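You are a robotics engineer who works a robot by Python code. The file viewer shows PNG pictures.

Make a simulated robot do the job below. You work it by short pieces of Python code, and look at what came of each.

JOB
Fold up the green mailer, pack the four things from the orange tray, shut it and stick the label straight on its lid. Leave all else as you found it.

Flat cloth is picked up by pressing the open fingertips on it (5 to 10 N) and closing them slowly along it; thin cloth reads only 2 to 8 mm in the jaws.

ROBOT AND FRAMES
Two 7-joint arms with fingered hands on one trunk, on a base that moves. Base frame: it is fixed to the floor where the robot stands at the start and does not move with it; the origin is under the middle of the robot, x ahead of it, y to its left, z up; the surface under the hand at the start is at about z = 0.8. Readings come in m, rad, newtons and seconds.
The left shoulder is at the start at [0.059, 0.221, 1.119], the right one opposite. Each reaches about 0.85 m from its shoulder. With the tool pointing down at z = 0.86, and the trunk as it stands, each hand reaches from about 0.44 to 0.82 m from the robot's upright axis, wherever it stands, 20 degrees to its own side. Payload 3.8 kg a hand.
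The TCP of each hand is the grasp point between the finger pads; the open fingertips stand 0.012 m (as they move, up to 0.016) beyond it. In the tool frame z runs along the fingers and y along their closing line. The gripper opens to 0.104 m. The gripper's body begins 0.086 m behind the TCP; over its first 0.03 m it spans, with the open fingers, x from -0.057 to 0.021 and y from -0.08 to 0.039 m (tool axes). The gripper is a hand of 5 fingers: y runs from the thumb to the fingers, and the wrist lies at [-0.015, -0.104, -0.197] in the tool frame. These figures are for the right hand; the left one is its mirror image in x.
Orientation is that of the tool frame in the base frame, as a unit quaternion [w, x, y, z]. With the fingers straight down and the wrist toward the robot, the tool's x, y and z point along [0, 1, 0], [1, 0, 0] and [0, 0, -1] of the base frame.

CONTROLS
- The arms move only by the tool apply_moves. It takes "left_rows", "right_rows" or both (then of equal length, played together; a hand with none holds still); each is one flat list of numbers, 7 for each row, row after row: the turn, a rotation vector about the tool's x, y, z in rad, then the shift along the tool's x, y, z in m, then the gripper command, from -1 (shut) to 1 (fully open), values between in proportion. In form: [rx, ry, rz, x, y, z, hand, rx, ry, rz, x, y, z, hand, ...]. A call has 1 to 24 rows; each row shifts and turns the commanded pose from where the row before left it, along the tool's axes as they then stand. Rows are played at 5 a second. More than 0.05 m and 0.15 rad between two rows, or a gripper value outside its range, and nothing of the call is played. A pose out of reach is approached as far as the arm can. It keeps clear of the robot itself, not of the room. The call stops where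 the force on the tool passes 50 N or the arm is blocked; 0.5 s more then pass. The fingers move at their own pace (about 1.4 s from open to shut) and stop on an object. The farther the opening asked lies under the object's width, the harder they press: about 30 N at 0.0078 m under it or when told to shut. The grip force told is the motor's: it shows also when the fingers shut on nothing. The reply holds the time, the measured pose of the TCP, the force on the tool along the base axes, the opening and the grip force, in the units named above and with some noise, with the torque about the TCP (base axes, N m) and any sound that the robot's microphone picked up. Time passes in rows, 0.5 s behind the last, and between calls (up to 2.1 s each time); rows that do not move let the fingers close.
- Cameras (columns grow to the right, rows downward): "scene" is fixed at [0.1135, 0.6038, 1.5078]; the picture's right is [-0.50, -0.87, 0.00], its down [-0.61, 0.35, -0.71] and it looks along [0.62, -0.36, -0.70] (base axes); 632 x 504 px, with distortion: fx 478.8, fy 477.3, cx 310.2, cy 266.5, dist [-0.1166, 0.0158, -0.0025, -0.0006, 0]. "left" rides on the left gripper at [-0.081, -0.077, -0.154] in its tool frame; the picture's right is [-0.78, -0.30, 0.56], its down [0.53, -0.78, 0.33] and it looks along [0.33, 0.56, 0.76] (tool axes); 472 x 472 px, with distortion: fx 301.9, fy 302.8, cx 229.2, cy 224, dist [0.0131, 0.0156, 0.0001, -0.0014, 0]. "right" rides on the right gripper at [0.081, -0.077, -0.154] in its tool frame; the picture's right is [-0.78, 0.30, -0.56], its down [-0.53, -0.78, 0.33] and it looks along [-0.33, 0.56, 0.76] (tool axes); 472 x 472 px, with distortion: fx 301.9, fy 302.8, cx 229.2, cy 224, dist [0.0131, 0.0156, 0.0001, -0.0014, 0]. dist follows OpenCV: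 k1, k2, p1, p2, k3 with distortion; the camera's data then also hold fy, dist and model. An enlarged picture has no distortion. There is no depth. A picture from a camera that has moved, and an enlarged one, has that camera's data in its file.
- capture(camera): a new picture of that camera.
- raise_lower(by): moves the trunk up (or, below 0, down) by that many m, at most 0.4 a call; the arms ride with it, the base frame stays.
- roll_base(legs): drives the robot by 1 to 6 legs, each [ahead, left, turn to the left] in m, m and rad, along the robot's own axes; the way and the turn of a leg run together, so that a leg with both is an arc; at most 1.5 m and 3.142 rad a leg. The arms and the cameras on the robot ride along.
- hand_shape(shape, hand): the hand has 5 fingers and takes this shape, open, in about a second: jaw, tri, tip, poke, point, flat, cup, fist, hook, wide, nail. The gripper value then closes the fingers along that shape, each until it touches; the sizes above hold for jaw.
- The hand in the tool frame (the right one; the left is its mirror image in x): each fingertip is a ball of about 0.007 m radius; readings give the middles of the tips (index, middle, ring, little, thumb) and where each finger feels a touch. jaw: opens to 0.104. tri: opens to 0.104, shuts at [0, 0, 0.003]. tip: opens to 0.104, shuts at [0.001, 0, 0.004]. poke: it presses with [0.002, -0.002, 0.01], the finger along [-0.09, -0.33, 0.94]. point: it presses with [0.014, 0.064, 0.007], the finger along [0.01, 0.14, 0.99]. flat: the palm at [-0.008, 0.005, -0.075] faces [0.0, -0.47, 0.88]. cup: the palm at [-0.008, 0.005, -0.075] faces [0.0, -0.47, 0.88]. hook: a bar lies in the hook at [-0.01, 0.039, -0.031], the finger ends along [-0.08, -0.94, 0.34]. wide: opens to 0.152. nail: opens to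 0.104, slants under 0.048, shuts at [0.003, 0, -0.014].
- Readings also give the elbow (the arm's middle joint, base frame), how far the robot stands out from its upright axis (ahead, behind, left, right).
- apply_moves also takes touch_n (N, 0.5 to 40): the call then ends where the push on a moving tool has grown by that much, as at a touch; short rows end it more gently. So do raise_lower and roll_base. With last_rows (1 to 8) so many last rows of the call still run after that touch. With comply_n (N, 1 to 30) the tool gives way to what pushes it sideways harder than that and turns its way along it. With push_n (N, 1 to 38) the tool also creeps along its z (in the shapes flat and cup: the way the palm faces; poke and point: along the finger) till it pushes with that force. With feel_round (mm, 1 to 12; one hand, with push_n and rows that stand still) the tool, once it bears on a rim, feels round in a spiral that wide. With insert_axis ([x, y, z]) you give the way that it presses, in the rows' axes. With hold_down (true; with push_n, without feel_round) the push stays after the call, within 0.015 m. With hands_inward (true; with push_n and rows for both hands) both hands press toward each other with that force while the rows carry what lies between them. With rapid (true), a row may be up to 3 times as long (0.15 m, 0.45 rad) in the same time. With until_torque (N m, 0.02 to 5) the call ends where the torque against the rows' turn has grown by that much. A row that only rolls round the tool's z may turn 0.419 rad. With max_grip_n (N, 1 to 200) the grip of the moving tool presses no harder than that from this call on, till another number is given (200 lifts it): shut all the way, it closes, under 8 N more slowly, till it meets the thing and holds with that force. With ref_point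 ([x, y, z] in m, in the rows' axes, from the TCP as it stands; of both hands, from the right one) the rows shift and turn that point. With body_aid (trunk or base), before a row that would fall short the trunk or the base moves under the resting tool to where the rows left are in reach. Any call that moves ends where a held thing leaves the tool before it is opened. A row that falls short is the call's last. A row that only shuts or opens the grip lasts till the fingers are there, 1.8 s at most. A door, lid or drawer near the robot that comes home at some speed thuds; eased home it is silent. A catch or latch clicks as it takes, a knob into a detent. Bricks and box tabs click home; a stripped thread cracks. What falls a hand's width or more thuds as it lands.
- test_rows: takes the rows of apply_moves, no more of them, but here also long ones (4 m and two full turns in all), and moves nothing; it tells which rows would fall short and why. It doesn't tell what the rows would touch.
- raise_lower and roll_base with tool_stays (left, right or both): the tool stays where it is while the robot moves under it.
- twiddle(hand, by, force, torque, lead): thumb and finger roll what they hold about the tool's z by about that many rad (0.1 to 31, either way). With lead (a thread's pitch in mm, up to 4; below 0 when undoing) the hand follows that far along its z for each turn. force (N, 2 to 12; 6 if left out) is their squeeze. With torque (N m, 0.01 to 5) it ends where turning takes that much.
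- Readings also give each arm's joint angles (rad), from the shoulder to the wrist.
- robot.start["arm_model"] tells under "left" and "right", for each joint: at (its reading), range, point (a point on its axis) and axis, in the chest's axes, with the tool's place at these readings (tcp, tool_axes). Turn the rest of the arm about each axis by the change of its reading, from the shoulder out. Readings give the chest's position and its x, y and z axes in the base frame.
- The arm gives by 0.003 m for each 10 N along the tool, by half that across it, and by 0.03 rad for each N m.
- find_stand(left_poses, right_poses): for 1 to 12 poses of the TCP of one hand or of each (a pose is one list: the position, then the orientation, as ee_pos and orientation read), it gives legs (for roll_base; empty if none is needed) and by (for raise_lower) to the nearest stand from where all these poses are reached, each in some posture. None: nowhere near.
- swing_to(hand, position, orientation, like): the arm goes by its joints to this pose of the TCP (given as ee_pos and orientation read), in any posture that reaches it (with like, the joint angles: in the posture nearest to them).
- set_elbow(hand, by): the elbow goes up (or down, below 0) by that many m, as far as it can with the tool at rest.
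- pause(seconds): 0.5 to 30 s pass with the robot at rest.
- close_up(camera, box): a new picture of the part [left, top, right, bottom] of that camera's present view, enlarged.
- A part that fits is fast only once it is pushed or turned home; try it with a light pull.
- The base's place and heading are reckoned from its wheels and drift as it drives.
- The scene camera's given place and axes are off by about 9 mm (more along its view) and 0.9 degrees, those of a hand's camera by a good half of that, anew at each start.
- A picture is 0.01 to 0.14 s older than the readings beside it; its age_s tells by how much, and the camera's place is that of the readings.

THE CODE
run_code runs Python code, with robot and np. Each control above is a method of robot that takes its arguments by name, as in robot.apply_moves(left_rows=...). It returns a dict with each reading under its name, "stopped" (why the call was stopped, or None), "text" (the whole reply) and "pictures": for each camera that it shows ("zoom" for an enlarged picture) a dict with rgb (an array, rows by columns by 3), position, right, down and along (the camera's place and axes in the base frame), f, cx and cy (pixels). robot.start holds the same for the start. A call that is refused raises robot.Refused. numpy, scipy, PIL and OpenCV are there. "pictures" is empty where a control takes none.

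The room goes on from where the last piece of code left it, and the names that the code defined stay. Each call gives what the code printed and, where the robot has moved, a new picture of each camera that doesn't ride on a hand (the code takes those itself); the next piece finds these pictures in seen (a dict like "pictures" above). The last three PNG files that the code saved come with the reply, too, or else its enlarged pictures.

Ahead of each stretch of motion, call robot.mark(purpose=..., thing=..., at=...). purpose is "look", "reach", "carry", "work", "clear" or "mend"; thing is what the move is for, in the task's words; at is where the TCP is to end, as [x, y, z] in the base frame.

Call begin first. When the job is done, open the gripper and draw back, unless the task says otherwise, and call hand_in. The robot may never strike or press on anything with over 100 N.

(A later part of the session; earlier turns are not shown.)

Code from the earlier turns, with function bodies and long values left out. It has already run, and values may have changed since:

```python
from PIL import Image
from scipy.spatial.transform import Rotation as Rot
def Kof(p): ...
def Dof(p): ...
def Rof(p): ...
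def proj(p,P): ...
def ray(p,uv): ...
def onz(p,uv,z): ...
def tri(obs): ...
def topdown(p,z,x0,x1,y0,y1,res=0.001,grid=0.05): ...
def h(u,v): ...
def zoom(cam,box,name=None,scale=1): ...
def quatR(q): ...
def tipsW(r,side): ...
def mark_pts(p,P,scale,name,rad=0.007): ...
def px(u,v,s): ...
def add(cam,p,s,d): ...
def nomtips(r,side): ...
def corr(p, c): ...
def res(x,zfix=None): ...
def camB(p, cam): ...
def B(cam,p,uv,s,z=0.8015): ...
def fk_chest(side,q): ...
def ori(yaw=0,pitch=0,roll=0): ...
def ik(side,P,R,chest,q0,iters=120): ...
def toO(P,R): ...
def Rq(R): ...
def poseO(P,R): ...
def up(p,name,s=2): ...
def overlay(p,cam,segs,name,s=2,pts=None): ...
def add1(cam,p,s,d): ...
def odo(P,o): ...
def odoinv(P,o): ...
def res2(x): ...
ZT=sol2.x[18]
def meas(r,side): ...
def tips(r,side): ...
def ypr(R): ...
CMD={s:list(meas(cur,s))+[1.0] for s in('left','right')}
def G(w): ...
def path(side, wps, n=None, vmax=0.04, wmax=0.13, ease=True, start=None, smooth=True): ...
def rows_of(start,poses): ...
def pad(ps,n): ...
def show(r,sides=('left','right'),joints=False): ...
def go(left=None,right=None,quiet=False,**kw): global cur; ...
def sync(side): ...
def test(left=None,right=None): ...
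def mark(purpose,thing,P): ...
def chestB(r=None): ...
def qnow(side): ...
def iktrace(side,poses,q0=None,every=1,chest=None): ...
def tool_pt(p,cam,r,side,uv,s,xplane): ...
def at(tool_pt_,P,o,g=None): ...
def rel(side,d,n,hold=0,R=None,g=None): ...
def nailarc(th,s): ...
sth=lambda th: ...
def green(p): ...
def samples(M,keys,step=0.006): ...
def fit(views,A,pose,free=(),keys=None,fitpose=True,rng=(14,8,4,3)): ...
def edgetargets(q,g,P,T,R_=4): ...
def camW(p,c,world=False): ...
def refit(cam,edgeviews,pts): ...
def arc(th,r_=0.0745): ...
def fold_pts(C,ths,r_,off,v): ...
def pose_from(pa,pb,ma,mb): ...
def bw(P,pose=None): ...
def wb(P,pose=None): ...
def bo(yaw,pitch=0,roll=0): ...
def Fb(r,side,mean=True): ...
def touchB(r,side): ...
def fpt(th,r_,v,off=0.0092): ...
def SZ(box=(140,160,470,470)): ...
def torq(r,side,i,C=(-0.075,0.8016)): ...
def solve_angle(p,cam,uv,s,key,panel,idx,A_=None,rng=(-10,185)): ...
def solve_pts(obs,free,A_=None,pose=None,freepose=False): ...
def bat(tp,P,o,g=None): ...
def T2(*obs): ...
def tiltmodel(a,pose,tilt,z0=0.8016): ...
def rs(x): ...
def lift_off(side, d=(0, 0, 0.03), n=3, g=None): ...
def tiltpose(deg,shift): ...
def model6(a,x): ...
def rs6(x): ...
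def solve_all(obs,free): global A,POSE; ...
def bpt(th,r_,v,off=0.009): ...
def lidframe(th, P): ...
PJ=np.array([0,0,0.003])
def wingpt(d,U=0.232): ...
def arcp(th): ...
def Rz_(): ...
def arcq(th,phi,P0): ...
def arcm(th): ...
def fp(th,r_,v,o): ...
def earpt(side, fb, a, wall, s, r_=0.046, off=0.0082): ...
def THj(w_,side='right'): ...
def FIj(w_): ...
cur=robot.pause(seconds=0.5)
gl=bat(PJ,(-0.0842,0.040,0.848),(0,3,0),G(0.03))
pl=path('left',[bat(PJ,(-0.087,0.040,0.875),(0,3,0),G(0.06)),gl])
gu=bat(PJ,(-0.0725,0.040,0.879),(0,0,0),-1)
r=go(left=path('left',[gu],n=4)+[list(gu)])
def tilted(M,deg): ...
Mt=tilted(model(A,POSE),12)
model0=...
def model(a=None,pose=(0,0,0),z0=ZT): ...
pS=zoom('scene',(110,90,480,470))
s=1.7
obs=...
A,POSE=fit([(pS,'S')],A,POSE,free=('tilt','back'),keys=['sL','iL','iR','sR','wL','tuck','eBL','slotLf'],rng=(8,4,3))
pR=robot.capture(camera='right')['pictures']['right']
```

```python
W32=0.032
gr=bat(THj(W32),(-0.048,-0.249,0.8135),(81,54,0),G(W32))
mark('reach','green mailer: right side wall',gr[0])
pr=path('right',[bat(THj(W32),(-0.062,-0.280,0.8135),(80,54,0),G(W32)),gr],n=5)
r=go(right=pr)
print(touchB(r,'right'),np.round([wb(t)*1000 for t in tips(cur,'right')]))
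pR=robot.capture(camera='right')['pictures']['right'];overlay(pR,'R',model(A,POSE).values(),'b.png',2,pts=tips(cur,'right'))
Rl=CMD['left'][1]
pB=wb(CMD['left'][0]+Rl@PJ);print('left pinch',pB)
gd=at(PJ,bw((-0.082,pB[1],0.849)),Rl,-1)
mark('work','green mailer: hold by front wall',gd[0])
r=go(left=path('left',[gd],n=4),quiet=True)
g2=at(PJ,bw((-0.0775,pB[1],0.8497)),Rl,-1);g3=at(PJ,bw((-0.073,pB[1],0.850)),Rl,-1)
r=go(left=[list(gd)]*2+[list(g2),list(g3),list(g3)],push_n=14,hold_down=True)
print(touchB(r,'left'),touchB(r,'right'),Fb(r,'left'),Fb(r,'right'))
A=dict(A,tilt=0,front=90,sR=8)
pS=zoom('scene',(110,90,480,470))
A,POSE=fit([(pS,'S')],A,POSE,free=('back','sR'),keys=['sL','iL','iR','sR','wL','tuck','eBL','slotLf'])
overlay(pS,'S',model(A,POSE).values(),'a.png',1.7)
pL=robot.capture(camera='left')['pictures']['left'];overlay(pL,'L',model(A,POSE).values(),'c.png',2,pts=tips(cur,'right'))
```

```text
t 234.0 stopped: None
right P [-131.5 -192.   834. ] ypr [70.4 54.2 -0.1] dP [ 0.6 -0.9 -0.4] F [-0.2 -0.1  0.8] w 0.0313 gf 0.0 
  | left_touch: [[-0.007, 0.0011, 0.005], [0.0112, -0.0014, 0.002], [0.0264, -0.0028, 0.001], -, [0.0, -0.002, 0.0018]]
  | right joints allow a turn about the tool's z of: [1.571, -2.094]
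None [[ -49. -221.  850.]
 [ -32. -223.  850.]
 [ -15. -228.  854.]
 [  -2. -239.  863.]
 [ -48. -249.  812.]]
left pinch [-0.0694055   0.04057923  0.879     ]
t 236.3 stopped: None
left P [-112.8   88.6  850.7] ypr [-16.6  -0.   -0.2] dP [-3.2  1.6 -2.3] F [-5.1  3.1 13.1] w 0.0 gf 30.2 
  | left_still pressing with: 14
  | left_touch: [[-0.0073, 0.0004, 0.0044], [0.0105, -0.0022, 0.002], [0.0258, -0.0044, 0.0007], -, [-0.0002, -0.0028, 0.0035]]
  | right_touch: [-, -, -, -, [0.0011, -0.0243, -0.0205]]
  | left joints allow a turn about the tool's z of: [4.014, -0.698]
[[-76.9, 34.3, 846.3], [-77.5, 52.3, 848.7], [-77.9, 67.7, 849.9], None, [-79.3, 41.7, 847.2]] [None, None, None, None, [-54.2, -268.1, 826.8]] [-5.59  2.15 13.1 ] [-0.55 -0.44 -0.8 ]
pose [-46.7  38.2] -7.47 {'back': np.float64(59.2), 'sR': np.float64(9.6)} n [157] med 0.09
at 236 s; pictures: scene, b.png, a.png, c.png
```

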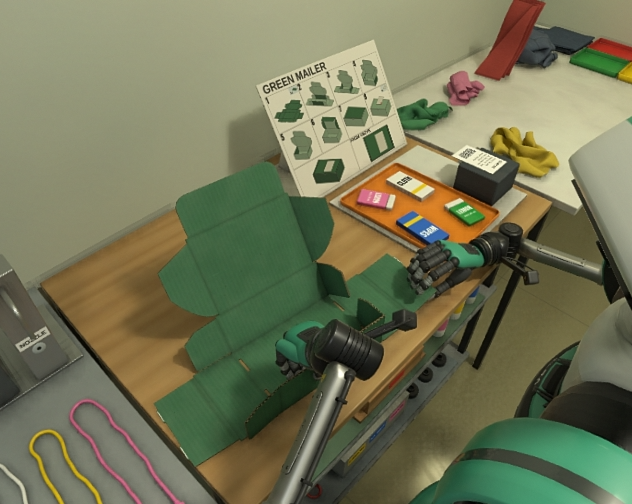

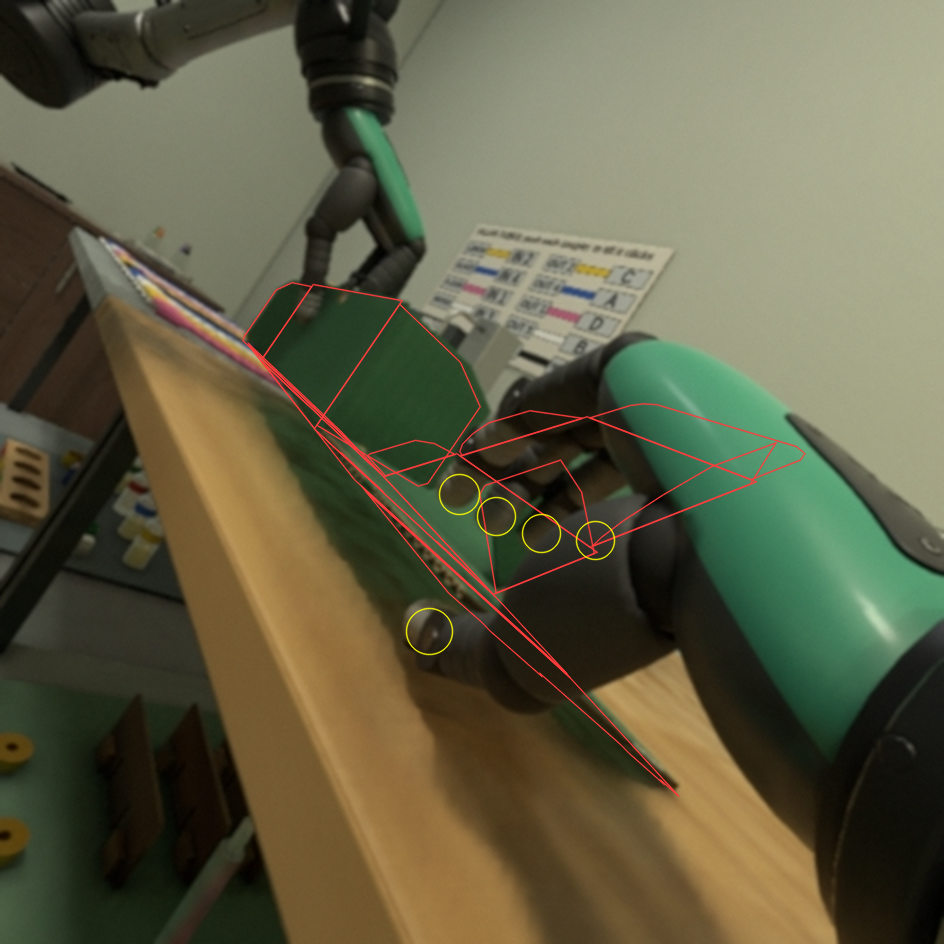

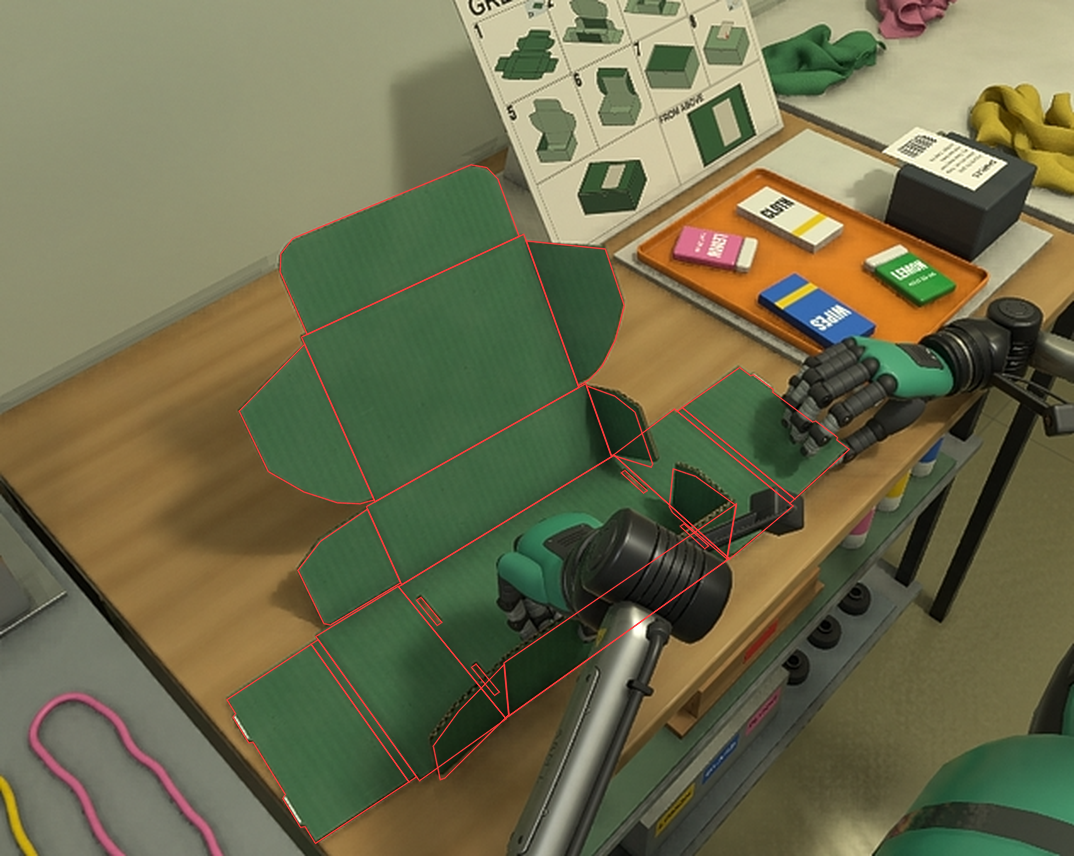

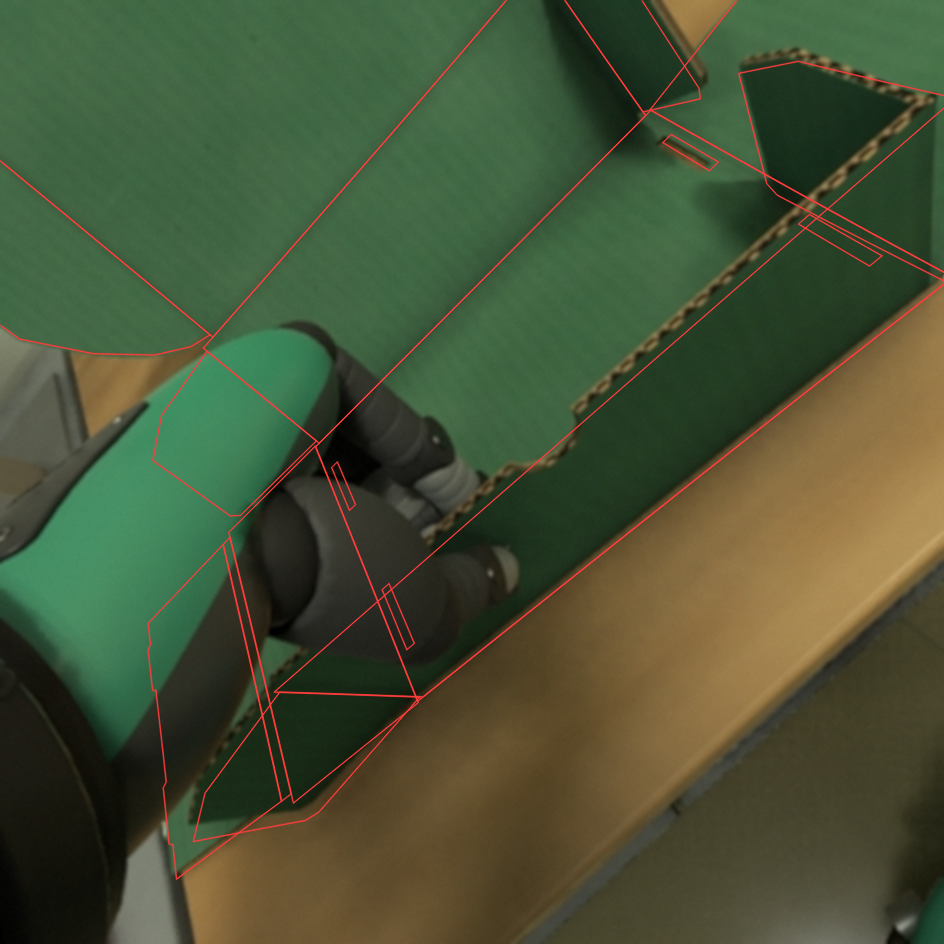

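```python
sync('right')
print(np.round([wb(t)*1000 for t in tips(cur,'right')]))
def sidept(sd,U,x,z): return np.array([U,sd*(0.1163-x),0.8012+z])
def Ta(sd,U,th,rho,off=0.009):
    t=np.radians(th);return sidept(sd,U,-(rho*np.cos(t)+off*np.sin(t)),rho*np.sin(t)-off*np.cos(t))
def Tb(sd,U,ph,rho,off=0.009,c=(0.0,0.076)):
    t=np.radians(ph);return sidept(sd,U,c[0]+rho*np.sin(t)-off*np.cos(t),c[1]+rho*np.cos(t)+off*np.sin(t))
def thw(P,yaw,p,w_): return bat(THj(w_),P,(yaw,p,0),G(w_))
wA=[thw(Ta(-1,U,th,0.135),y,p,W32) for th,U,y,p in [(18,-0.053,80,56),(32,-0.042,82,60),(48,-0.032,84,63),(64,-0.025,86,66),(78,-0.021,87,67),(91,-0.020,88,67)]]
wB=[thw(Tb(-1,-0.020,ph,rho),88,p,W32) for ph,rho,p in [(18,0.060,65),(35,0.057,60),(52,0.050,52)]]
pA=path('right',wA,vmax=0.028);pB_=path('right',wB,vmax=0.015,start=pA[-1])
test(None,pA+pB_);iktrace('right',pA+pB_,every=3)
```

```text
[[ -59. -222.  850.]
 [ -43. -225.  851.]
 [ -27. -231.  854.]
 [ -14. -242.  863.]
 [ -60. -251.  813.]]
every row is in reach
right fingertips at the last pose, as now bent (base frame): [[0.537, 0.313, 0.952], [0.554, 0.315, 0.951], [0.571, 0.315, 0.955], [0.587, 0.309, 0.964], [0.546, 0.284, 0.915]]
0 [-0.132 -0.191  0.844] [71. 55. -0.] e0.000 [-0.08  0.4   0.3   1.86  2.03 -1.4  -1.44] elb [-0.51 -0.34  0.85] wr [-0.19 -0.41  0.87] d0.420
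3 [-0.11  -0.172  0.902] [75. 61.  0.] e0.000 [ 0.08  0.35  0.28  1.85  2.07 -1.44 -1.32] elb [-0.47 -0.33  0.85] wr [-0.15 -0.39  0.9 ] d0.421
6 [-0.091 -0.123  0.947] [79. 66.  0.] e0.000 [ 0.21  0.28  0.19  1.86  2.04 -1.4  -1.23] elb [-0.43 -0.31  0.84] wr [-0.12 -0.34  0.93] d0.419
9 [-0.081 -0.074  0.959] [81. 67.  0.] e0.000 [ 0.27  0.23  0.07  1.87  1.97 -1.33 -1.21] elb [-0.42 -0.29  0.84] wr [-0.1  -0.3   0.94] d0.417
12 [-0.078 -0.047  0.956] [81. 62.  0.] e0.000 [ 0.3   0.26 -0.01  1.9   1.89 -1.25 -1.16] elb [-0.41 -0.3   0.84] wr [-0.1  -0.27  0.96] d0.410
15 [-0.075 -0.028  0.936] [81. 52.  0.] e0.000 [ 0.35  0.36 -0.13  1.93  1.77 -1.19 -1.06] elb [-0.39 -0.32  0.85] wr [-0.1  -0.25  0.97] d0.404
at 236 s; pictures: scene
```

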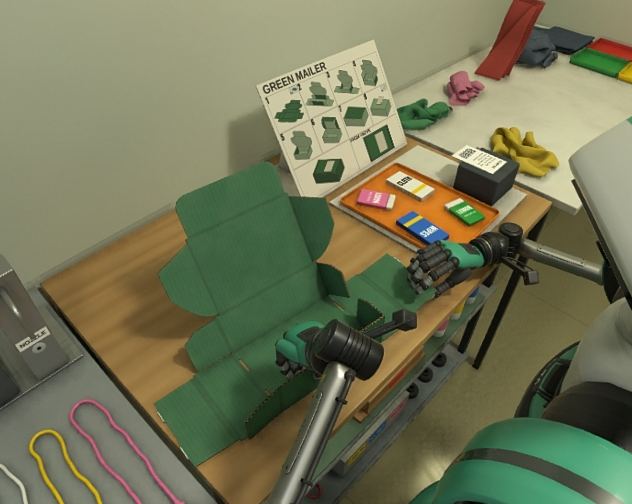

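```python
mark('work','green mailer: right side wall',wB[-1][0])
r=go(right=pA+[pA[-1]]);show(r,['left'])
print(touchB(r,'right'),Fb(r,'left'),Fb(r,'right'))
A=dict(A,sR=86,rR=4,iR=4,front=92,eBR=90,eFR=90)
pS=zoom('scene',(110,90,480,470))
A,POSE=fit([(pS,'S')],A,POSE,free=('back',),keys=['sL','iL','wL','tuck','eBL','slotLf'])
overlay(pS,'S',model(A,POSE).values(),'a.png',1.7)
pL=robot.capture(camera='left')['pictures']['left'];overlay(pL,'L',model(A,POSE).values(),'b.png',2,pts=tips(cur,'right'))
pR=robot.capture(camera='right')['pictures']['right'];overlay(pR,'R',model(A,POSE).values(),'c.png',2,pts=tips(cur,'right'))
```

```text
t 239.8 stopped: None
right P [-77.7 -75.4 959.4] ypr [80.7 66.9  0.1] dP [ 3.6 -1.3 -0. ] F [ 1.  -0.4  0.9] w 0.0344 gf 0.2 
  | left_still pressing with: 14
  | left_touch: [[-0.0068, 0.0007, 0.004], [0.0096, -0.0016, 0.0017], [0.0256, -0.005, -0.0003], -, [-0.0002, -0.003, 0.0031]]
  | right_touch: [-, -, -, -, [0.0044, -0.0265, 0.0125]]
  | right joints allow a turn about the tool's z of: [1.222, -2.269]
t 239.8 stopped: None
left P [-109.2   88.2  851.1] ypr [-16.5   0.2  -0.2] dP [ 0.4  1.3 -1.9] F [-0.4  0.4 14.7] w 0.0 gf 29.8 
  | left_still pressing with: 14
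  | left_touch: [[-0.0068, 0.0007, 0.004], [0.0096, -0.0016, 0.0017], [0.0256, -0.005, -0.0003], -, [-0.0002, -0.003, 0.0031]]
  | right_touch: [-, -, -, -, [0.0044, -0.0265, 0.0125]]
  | right joints allow a turn about the tool's z of: [1.222, -2.269]
[None, None, None, None, [-20.4, -115.5, 930.1]] [-0.45  0.38 14.7 ] [ 1.07 -0.27  0.9 ]
pose [-41.2  39.6] -5.29 {'back': np.float64(59.7)} n [113] med 0.07
at 240 s; pictures: scene, a.png, b.png, c.png
```

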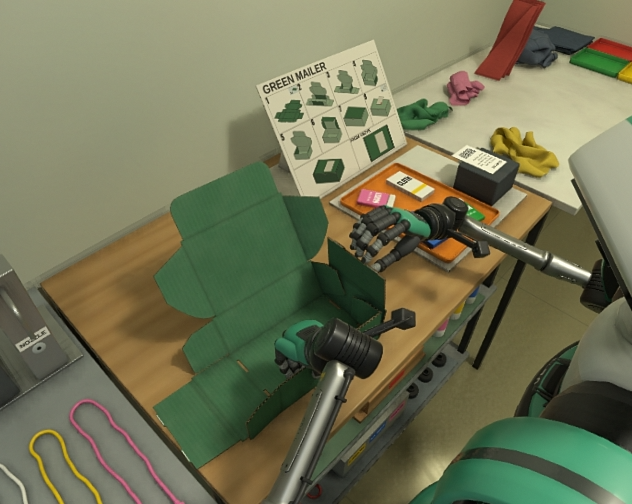

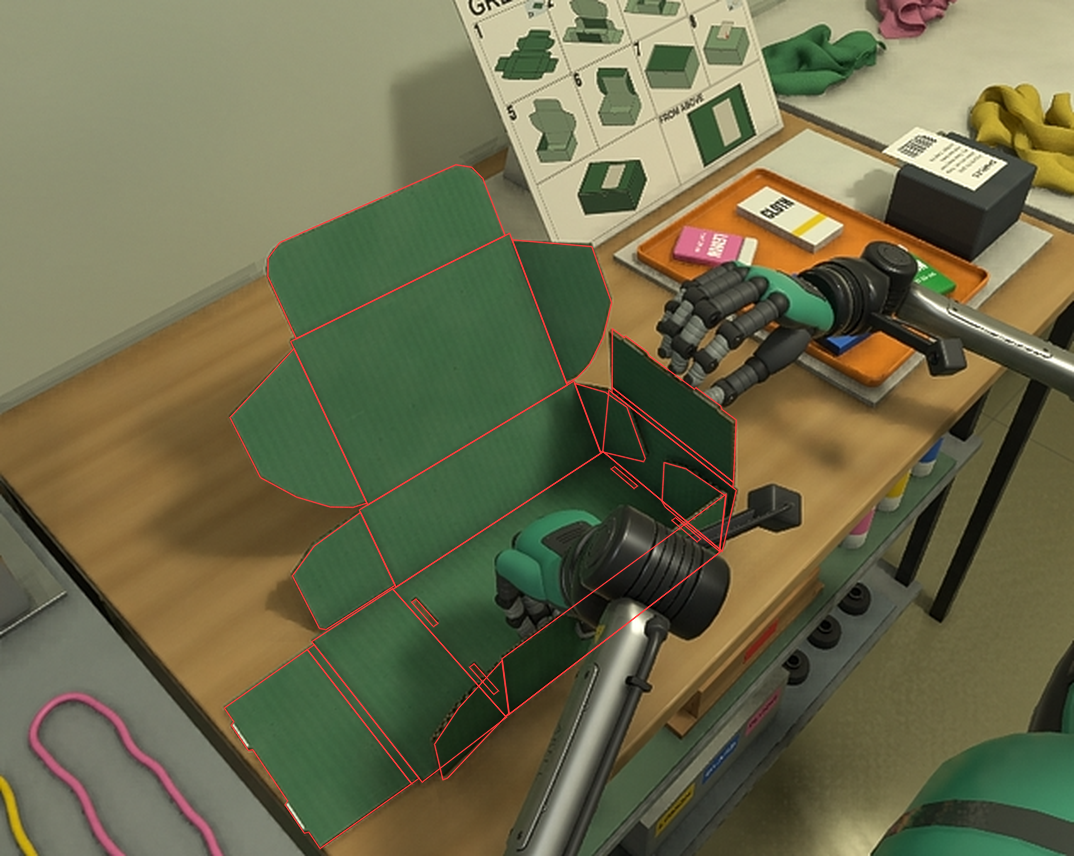

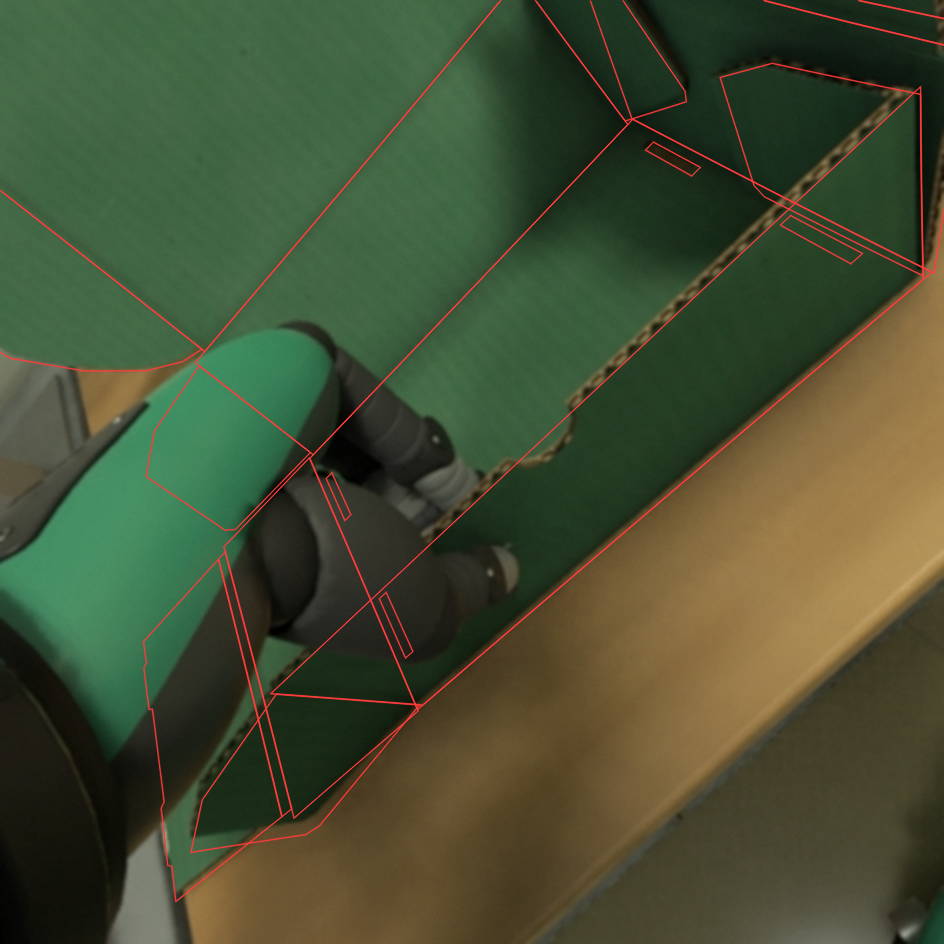

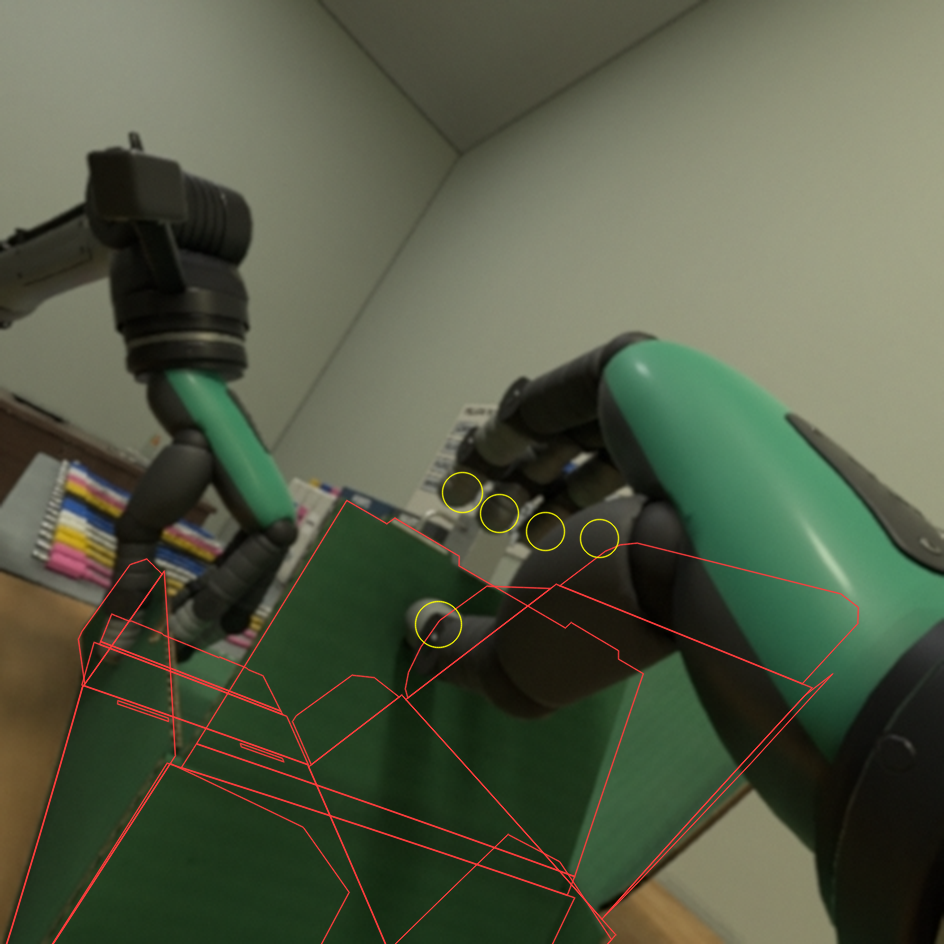

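```python
sync('right')
print(np.round([wb(t)*1000 for t in tips(cur,'right')]))
wB=[thw(Tb(-1,U,ph,rho),88,p,W32) for U,ph,rho,p in [(-0.028,18,0.060,65),(-0.028,36,0.057,60),(-0.026,54,0.051,52)]]
pB_=path('right',wB,vmax=0.015)
r=go(right=pB_+[pB_[-1]]);show(r,['left'])
print(touchB(r,'right'),Fb(r,'left'),Fb(r,'right'))
A=dict(A,sR=91,rR=27,iR=27)
pS=zoom('scene',(110,90,480,470))
A,POSE=fit([(pS,'S')],A,POSE,free=('back',),keys=['sL','iL','wL','tuck','eBL','slotLf'])
overlay(pS,'S',model(A,POSE).values(),'a.png',1.7)
pL=robot.capture(camera='left')['pictures']['left'];overlay(pL,'L',model(A,POSE).values(),'b.png',2,pts=tips(cur,'right'))
pR=robot.capture(camera='right')['pictures']['right'];overlay(pR,'R',model(A,POSE).values(),'c.png',2,pts=tips(cur,'right'))
```

```text
[[ -31. -105.  978.]
 [ -14. -106.  979.]
 [   3. -110.  982.]
 [  17. -121.  988.]
 [ -27. -126.  937.]]
t 241.9 stopped: None
right P [-75.  -24.5 936.1] ypr [82.8 52.   0.1] dP [-2.1  0.8  1.2] F [-2.1 -0.7  2.9] w 0.0322 gf 0.0 
  | left_still pressing with: 14
  | left_touch: [[-0.007, 0.0025, 0.0045], [0.0098, -0.0009, 0.0024], [0.0258, -0.0058, -0.0018], -, [0.0004, -0.0024, 0.0029]]
  | right_touch: [-, -, -, -, [0.0051, -0.0243, 0.011]]
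  | right joints allow a turn about the tool's z of: [0.524, -2.443]
t 241.9 stopped: None
left P [-109.3   88.2  851. ] ypr [-16.5   0.2  -0.2] dP [ 0.3  1.3 -2. ] F [-0.   0.6 13.3] w 0.0 gf 30.3 
  | left_still pressing with: 14
  | left_touch: [[-0.007, 0.0025, 0.0045], [0.0098, -0.0009, 0.0024], [0.0258, -0.0058, -0.0018], -, [0.0004, -0.0024, 0.0029]]
  | right_touch: [-, -, -, -, [0.0051, -0.0243, 0.011]]
  | right joints allow a turn about the tool's z of: [0.524, -2.443]
[None, None, None, None, [-33.1, -73.0, 910.2]] [-0.08  0.63 13.3 ] [-2.02 -0.92  2.9 ]
pose [-41.3  39.6] -5.31 {'back': np.float64(59.7)} n [112] med 0.04
at 242 s; pictures: scene, a.png, b.png, c.png
```

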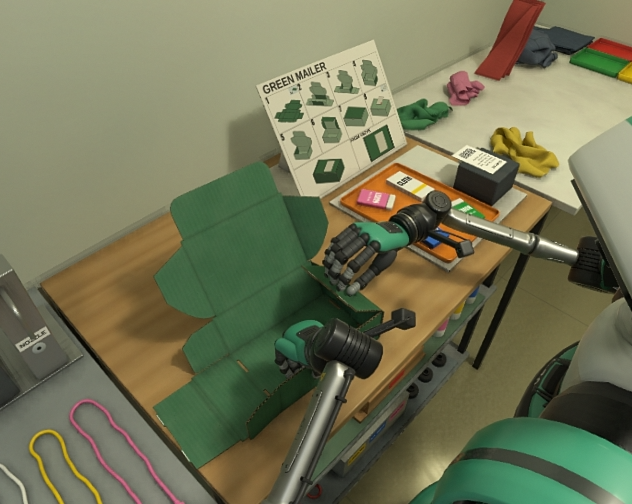

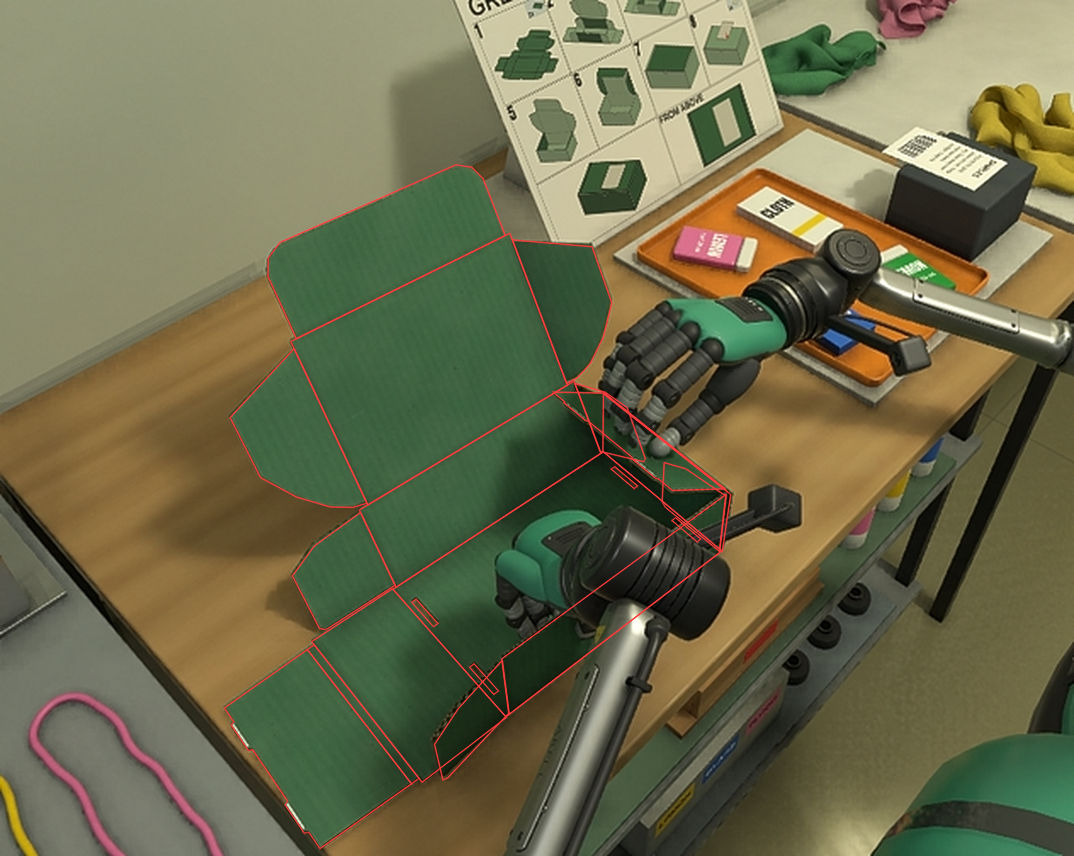

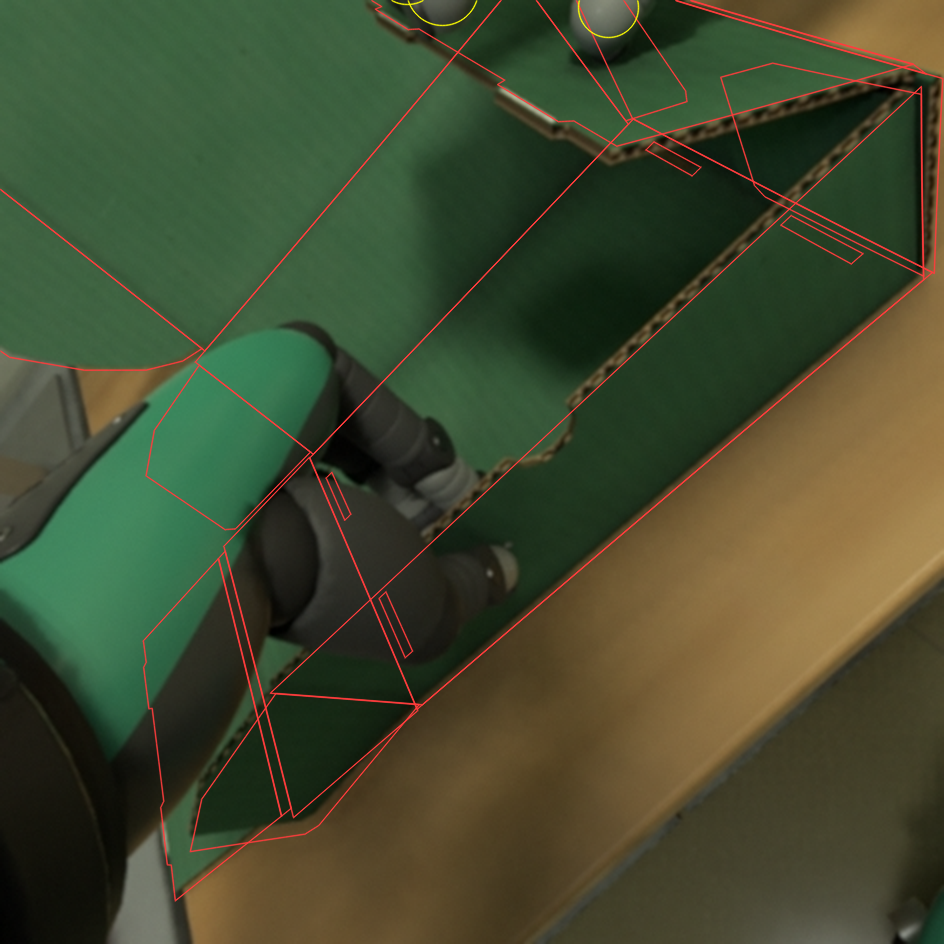

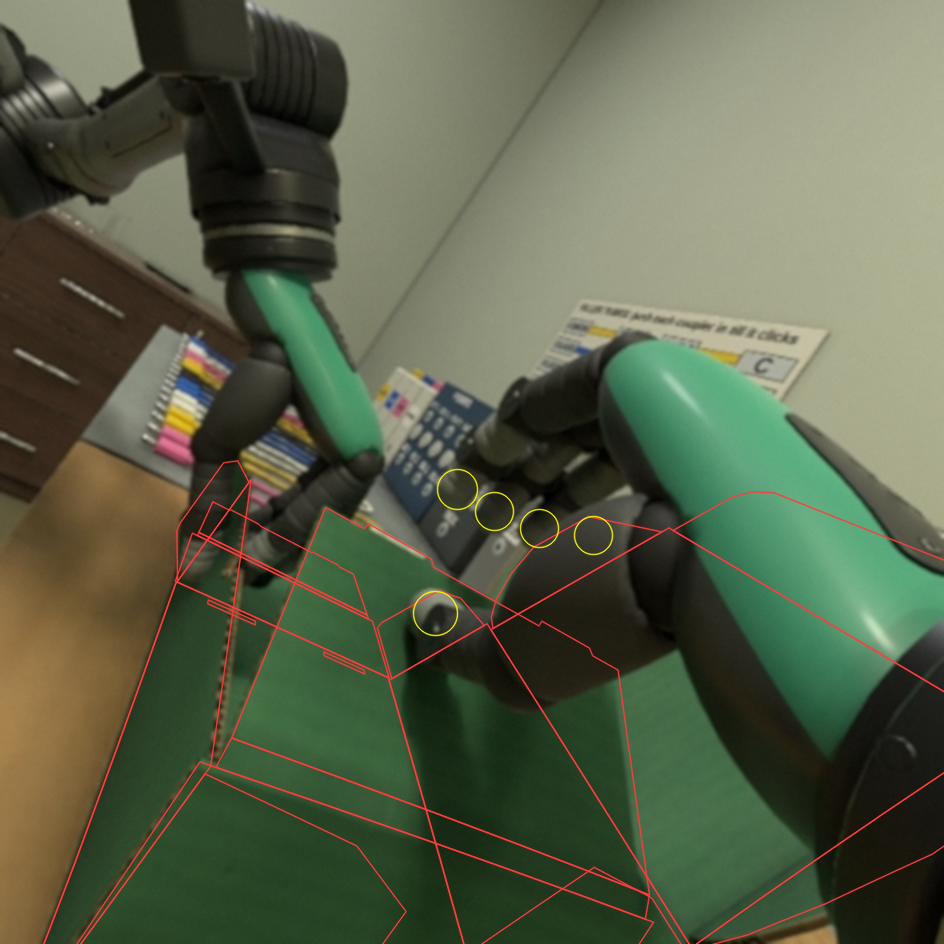

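```python
p1=zoom('scene',(280,235,380,315));overlay(p1,'S',[model(A,POSE)[k] for k in('eBR',)],'a.png',2)
p2=zoom('left',(240,0,400,110));overlay(p2,'L',[model(A,POSE)[k] for k in('eBR',)],'b.png',2)
im=Image.open('a.png');a=np.array(im).astype(float);a=np.clip((a/255)**0.6*255,0,255).astype(np.uint8);Image.fromarray(a).save('a.png')
im=Image.open('b.png');a=np.array(im).astype(float);a=np.clip((a/255)**0.6*255,0,255).astype(np.uint8);Image.fromarray(a).save('b.png')
```

```text
at 242 s; pictures: a.png, b.png
```

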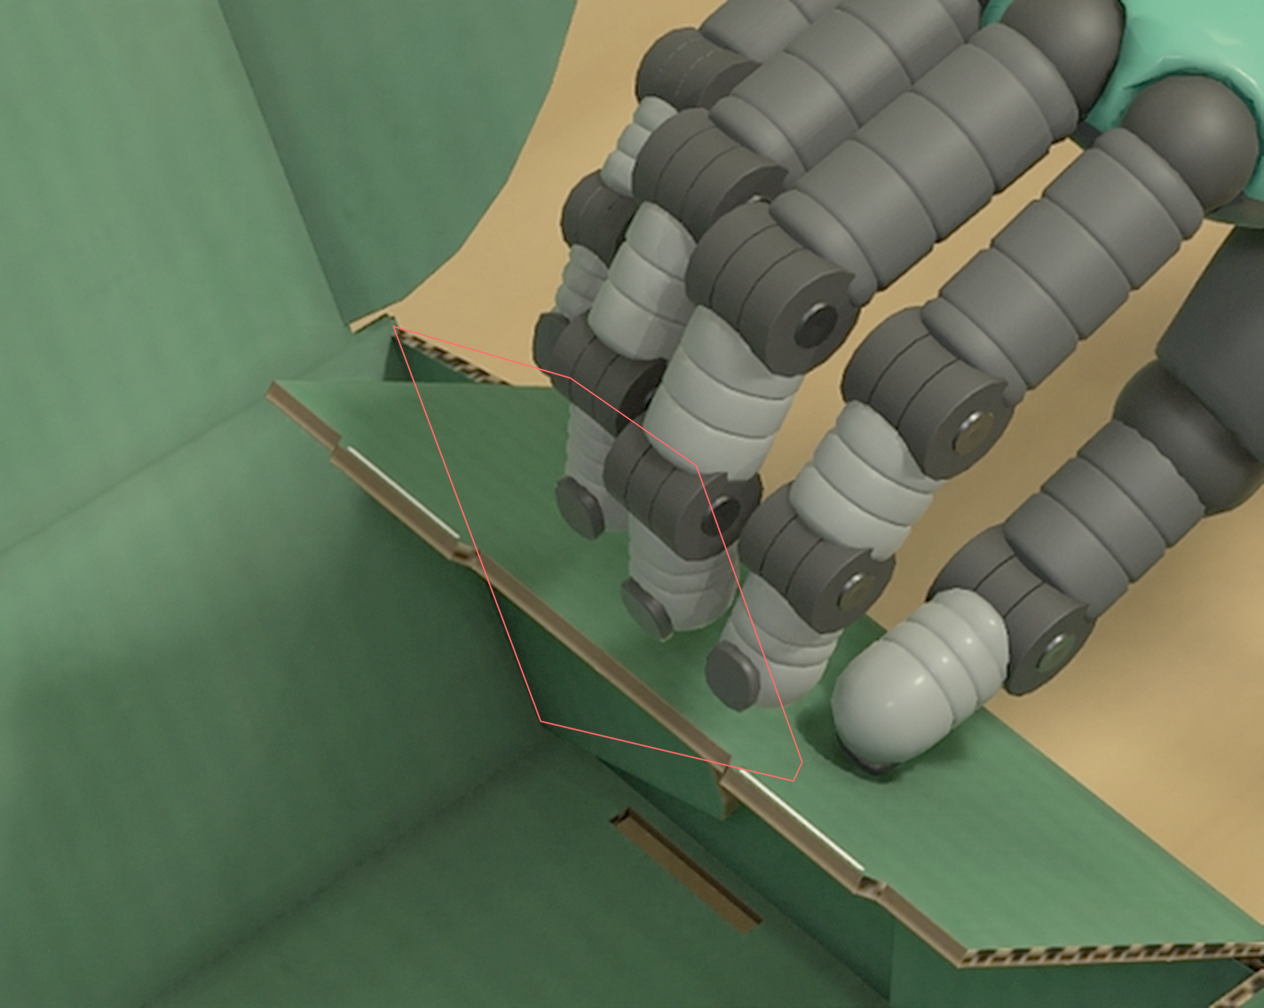

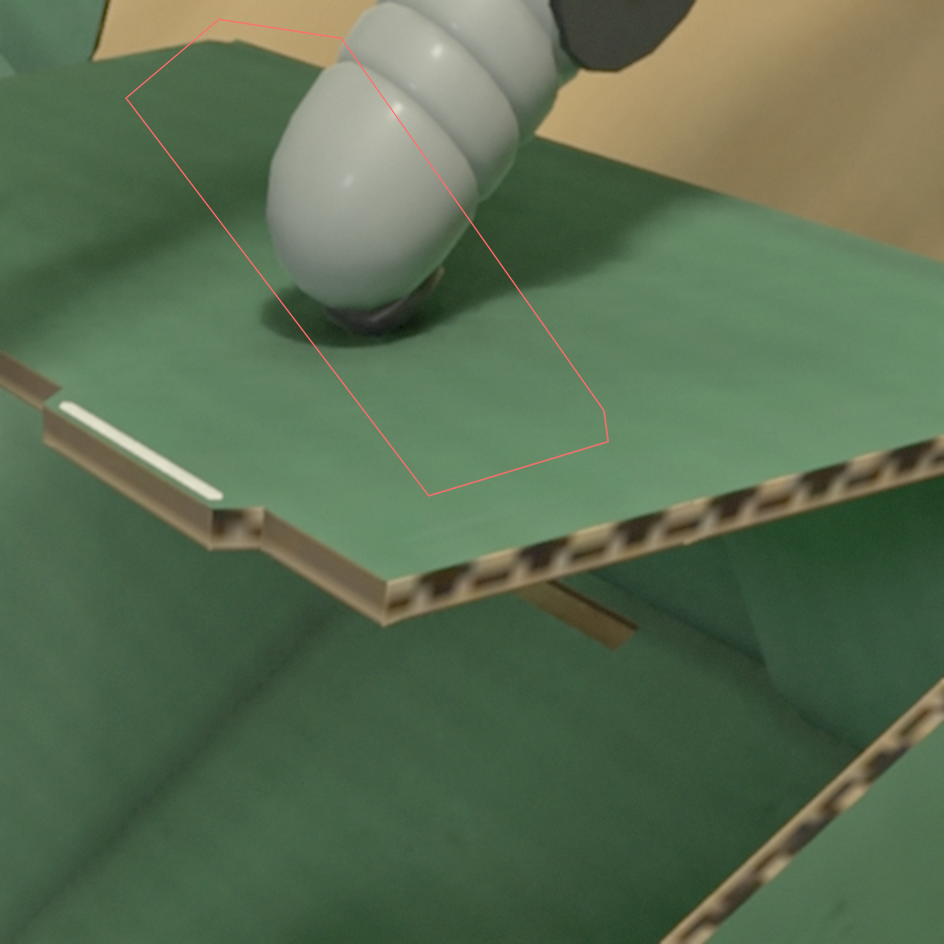

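```python
sync('right')
g=thw(Tb(-1,-0.030,62,0.050),88,47,W32)
r=go(right=path('right',[g],n=2,ease=False))
Pm,Rm=meas(cur,'left');CMD['left']=[Pm-np.array([0,0,0.009]),Rm,-1.0]
WL=0.05
def toppt(th,r_,v,off):
    t=np.radians(th);return np.array([0.075+r_*np.cos(t)+off*np.sin(t),v,0.8012+r_*np.sin(t)-off*np.cos(t)])
P_,R_,_=CMD['left']
wl=[(Pm,R_,G(0.02)),(Pm+np.array([0,0,0.045]),R_,G(0.035)),bat(FIj(WL),(0.0,0.05,0.99),(-5,15,0),G(WL)),bat(FIj(WL),(0.13,0.05,1.068),(-3,28,0),G(WL)),bat(FIj(WL),(0.218,0.05,1.074),(0,32,0),G(WL)),bat(FIj(WL),(0.240,0.05,1.058),(0,32,0),G(WL)),bat(FIj(WL),(0.240,0.05,1.034),(0,32,0),G(WL))]
pl=path('left',wl,vmax=0.04)
wl2=[bat(FIj(WL),toppt(t,rr,0.05,o),(0,p,0),G(WL)) for t,rr,o,p in[(66,0.278,0.014,30),(74,0.275,0.012,27),(81,0.273,0.011,24),(87,0.272,0.010,22)]]
pl2=path('left',wl2,vmax=0.025,start=pl[-1])
test(pl+pl2);iktrace('left',pl+pl2,every=3)
print(toppt(59.7,0.291,0.05,0))
```

```text
t 242.9 stopped: None
right P [-76.  -18.6 929.5] ypr [82.5 47.3 -0.1] dP [0.3 0.6 1.6] F [-0.3 -0.   5. ] w 0.0322 gf 0.0 
  | left_still pressing with: 14
  | left_touch: [[-0.0072, 0.0022, 0.0056], [0.0086, -0.0007, 0.0027], [0.0264, -0.0039, -0.0006], -, [0.0, -0.0026, 0.0028]]
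  | right_touch: [-, -, -, -, [0.0018, -0.0267, 0.0118]]
  | right joints allow a turn about the tool's z of: [0.524, -2.443]
every row is in reach
left fingertips at the last pose, as now bent (base frame): [[0.622, 0.427, 1.061], [0.617, 0.443, 1.063], [0.609, 0.458, 1.064], [0.603, 0.473, 1.077], [0.609, 0.43, 1.06]]
0 [-0.109  0.088  0.843] [-17.   0.  -0.] e0.000 [ 0.95  0.91 -1.08  2.36  0.59 -1.4   0.99] elb [-0.32  0.44  0.99] wr [-0.21  0.13  1.04] d0.292
3 [-0.107  0.089  0.915] [-15.   3.  -0.] e0.000 [ 1.47  1.   -1.35  2.43  0.83 -1.38  1.17] elb [-0.3   0.45  1.08] wr [-0.21  0.13  1.11] d0.274
6 [-0.049  0.094  1.004] [-10.  18.   0.] e0.000 [ 1.75  1.   -1.42  2.38  0.78 -1.35  1.28] elb [-0.29  0.45  1.12] wr [-0.2   0.14  1.16] d0.286
9 [0.052 0.083 1.055] [-8. 27.  0.] e0.000 [ 1.74  0.84 -1.38  2.08  0.66 -1.24  1.19] elb [-0.26  0.42  1.13] wr [-0.13  0.12  1.18] d0.365
12 [0.159 0.071 1.058] [-5. 32.  0.] e0.000 [ 1.64  0.61 -1.3   1.68  0.49 -1.1   1.1 ] elb [-0.22  0.37  1.1 ] wr [-0.03  0.1   1.17] d0.459
15 [0.165 0.071 1.024] [-5. 32.  0.] e0.000 [ 1.51  0.59 -1.23  1.66  0.4  -1.09  1.07] elb [-0.22  0.36  1.07] wr [-0.03  0.1   1.14] d0.463
18 [0.104 0.076 1.048] [-5. 28.  0.] e0.000 [ 1.59  0.69 -1.24  1.88  0.54 -1.25  1.1 ] elb [-0.23  0.39  1.09] wr [-0.08  0.11  1.17] d0.414
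21 [0.04  0.082 1.063] [-5. 23.  0.] e0.000 [ 1.81  0.8  -1.38  2.07  0.77 -1.34  1.21] elb [-0.25  0.41  1.14] wr [-0.13  0.11  1.2 ] d0.370
22 [0.031 0.083 1.064] [-5. 22.  0.] e0.000 [ 1.86  0.82 -1.42  2.09  0.8  -1.34  1.23] elb [-0.25  0.42  1.15] wr [-0.14  0.11  1.21] d0.363
[0.22181754 0.05       1.05244811]
at 243 s; pictures: scene
```

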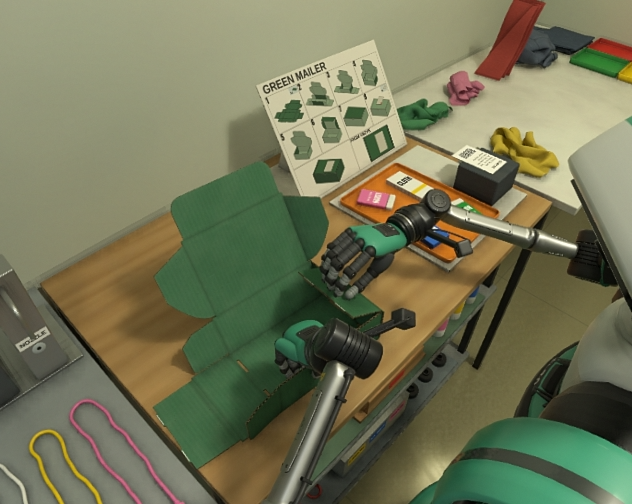

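```python
mark('reach','green mailer: lid top edge',wl[-1][0])
r=go(left=[[Pm,R_,-1],[Pm,R_,G(0.028)]],quiet=True,max_grip_n=200)
pl=path('left',[(Pm+np.array([0,0,0.045]),R_,G(0.036)),wl[2],bat(FIj(WL),(0.12,0.05,1.066),(-3,28,0),G(WL)),bat(FIj(WL),(0.19,0.05,1.078),(0,32,0),G(WL))],vmax=0.04)
r=go(left=pl);show(r,['right']);sync('left')
print(np.round([wb(t)*1000 for t in tips(cur,'left')]))
A=dict(A,rR=31,iR=31,front=80)
pS=zoom('scene',(110,90,480,470))
A,POSE=fit([(pS,'S')],A,POSE,free=('back',),keys=['sL','iL','wL','eBL','slotLf','slotLn'])
overlay(pS,'S',model(A,POSE).values(),'a.png',1.7)
pL=robot.capture(camera='left')['pictures']['left'];overlay(pL,'L',model(A,POSE).values(),'b.png',2,pts=tips(cur,'left'))
```

```text
t 247.4 stopped: None
left P [ 125.    72.  1063.9] ypr [-5.7 31.3  0.6] dP [ 1.6 -2.6 -0.5] F [-0.5  0.8  0. ] w 0.049 gf 0.1 
  | right_touch: [-, -, -, -, [0.0041, -0.0262, 0.0117]]
  | left joints allow a turn about the tool's z of: [2.793, -1.222]
t 247.4 stopped: None
right P [-73.9 -20.2 926.9] ypr [82.4 47.2 -0.1] dP [ 2.5 -1.  -1. ] F [-0.  -0.8  2.6] w 0.0333 gf 0.1 
  | right_touch: [-, -, -, -, [0.0041, -0.0262, 0.0117]]
  | left joints allow a turn about the tool's z of: [2.793, -1.222]
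[[ 192.   41. 1077.]
 [ 192.   59. 1077.]
 [ 190.   76. 1081.]
 [ 186.   90. 1092.]
 [ 136.   48. 1045.]]
pose [-40.9  40.1] -5.4 {'back': np.float64(61.0)} n [89] med 0.05
at 247 s; pictures: scene, a.png, b.png
```

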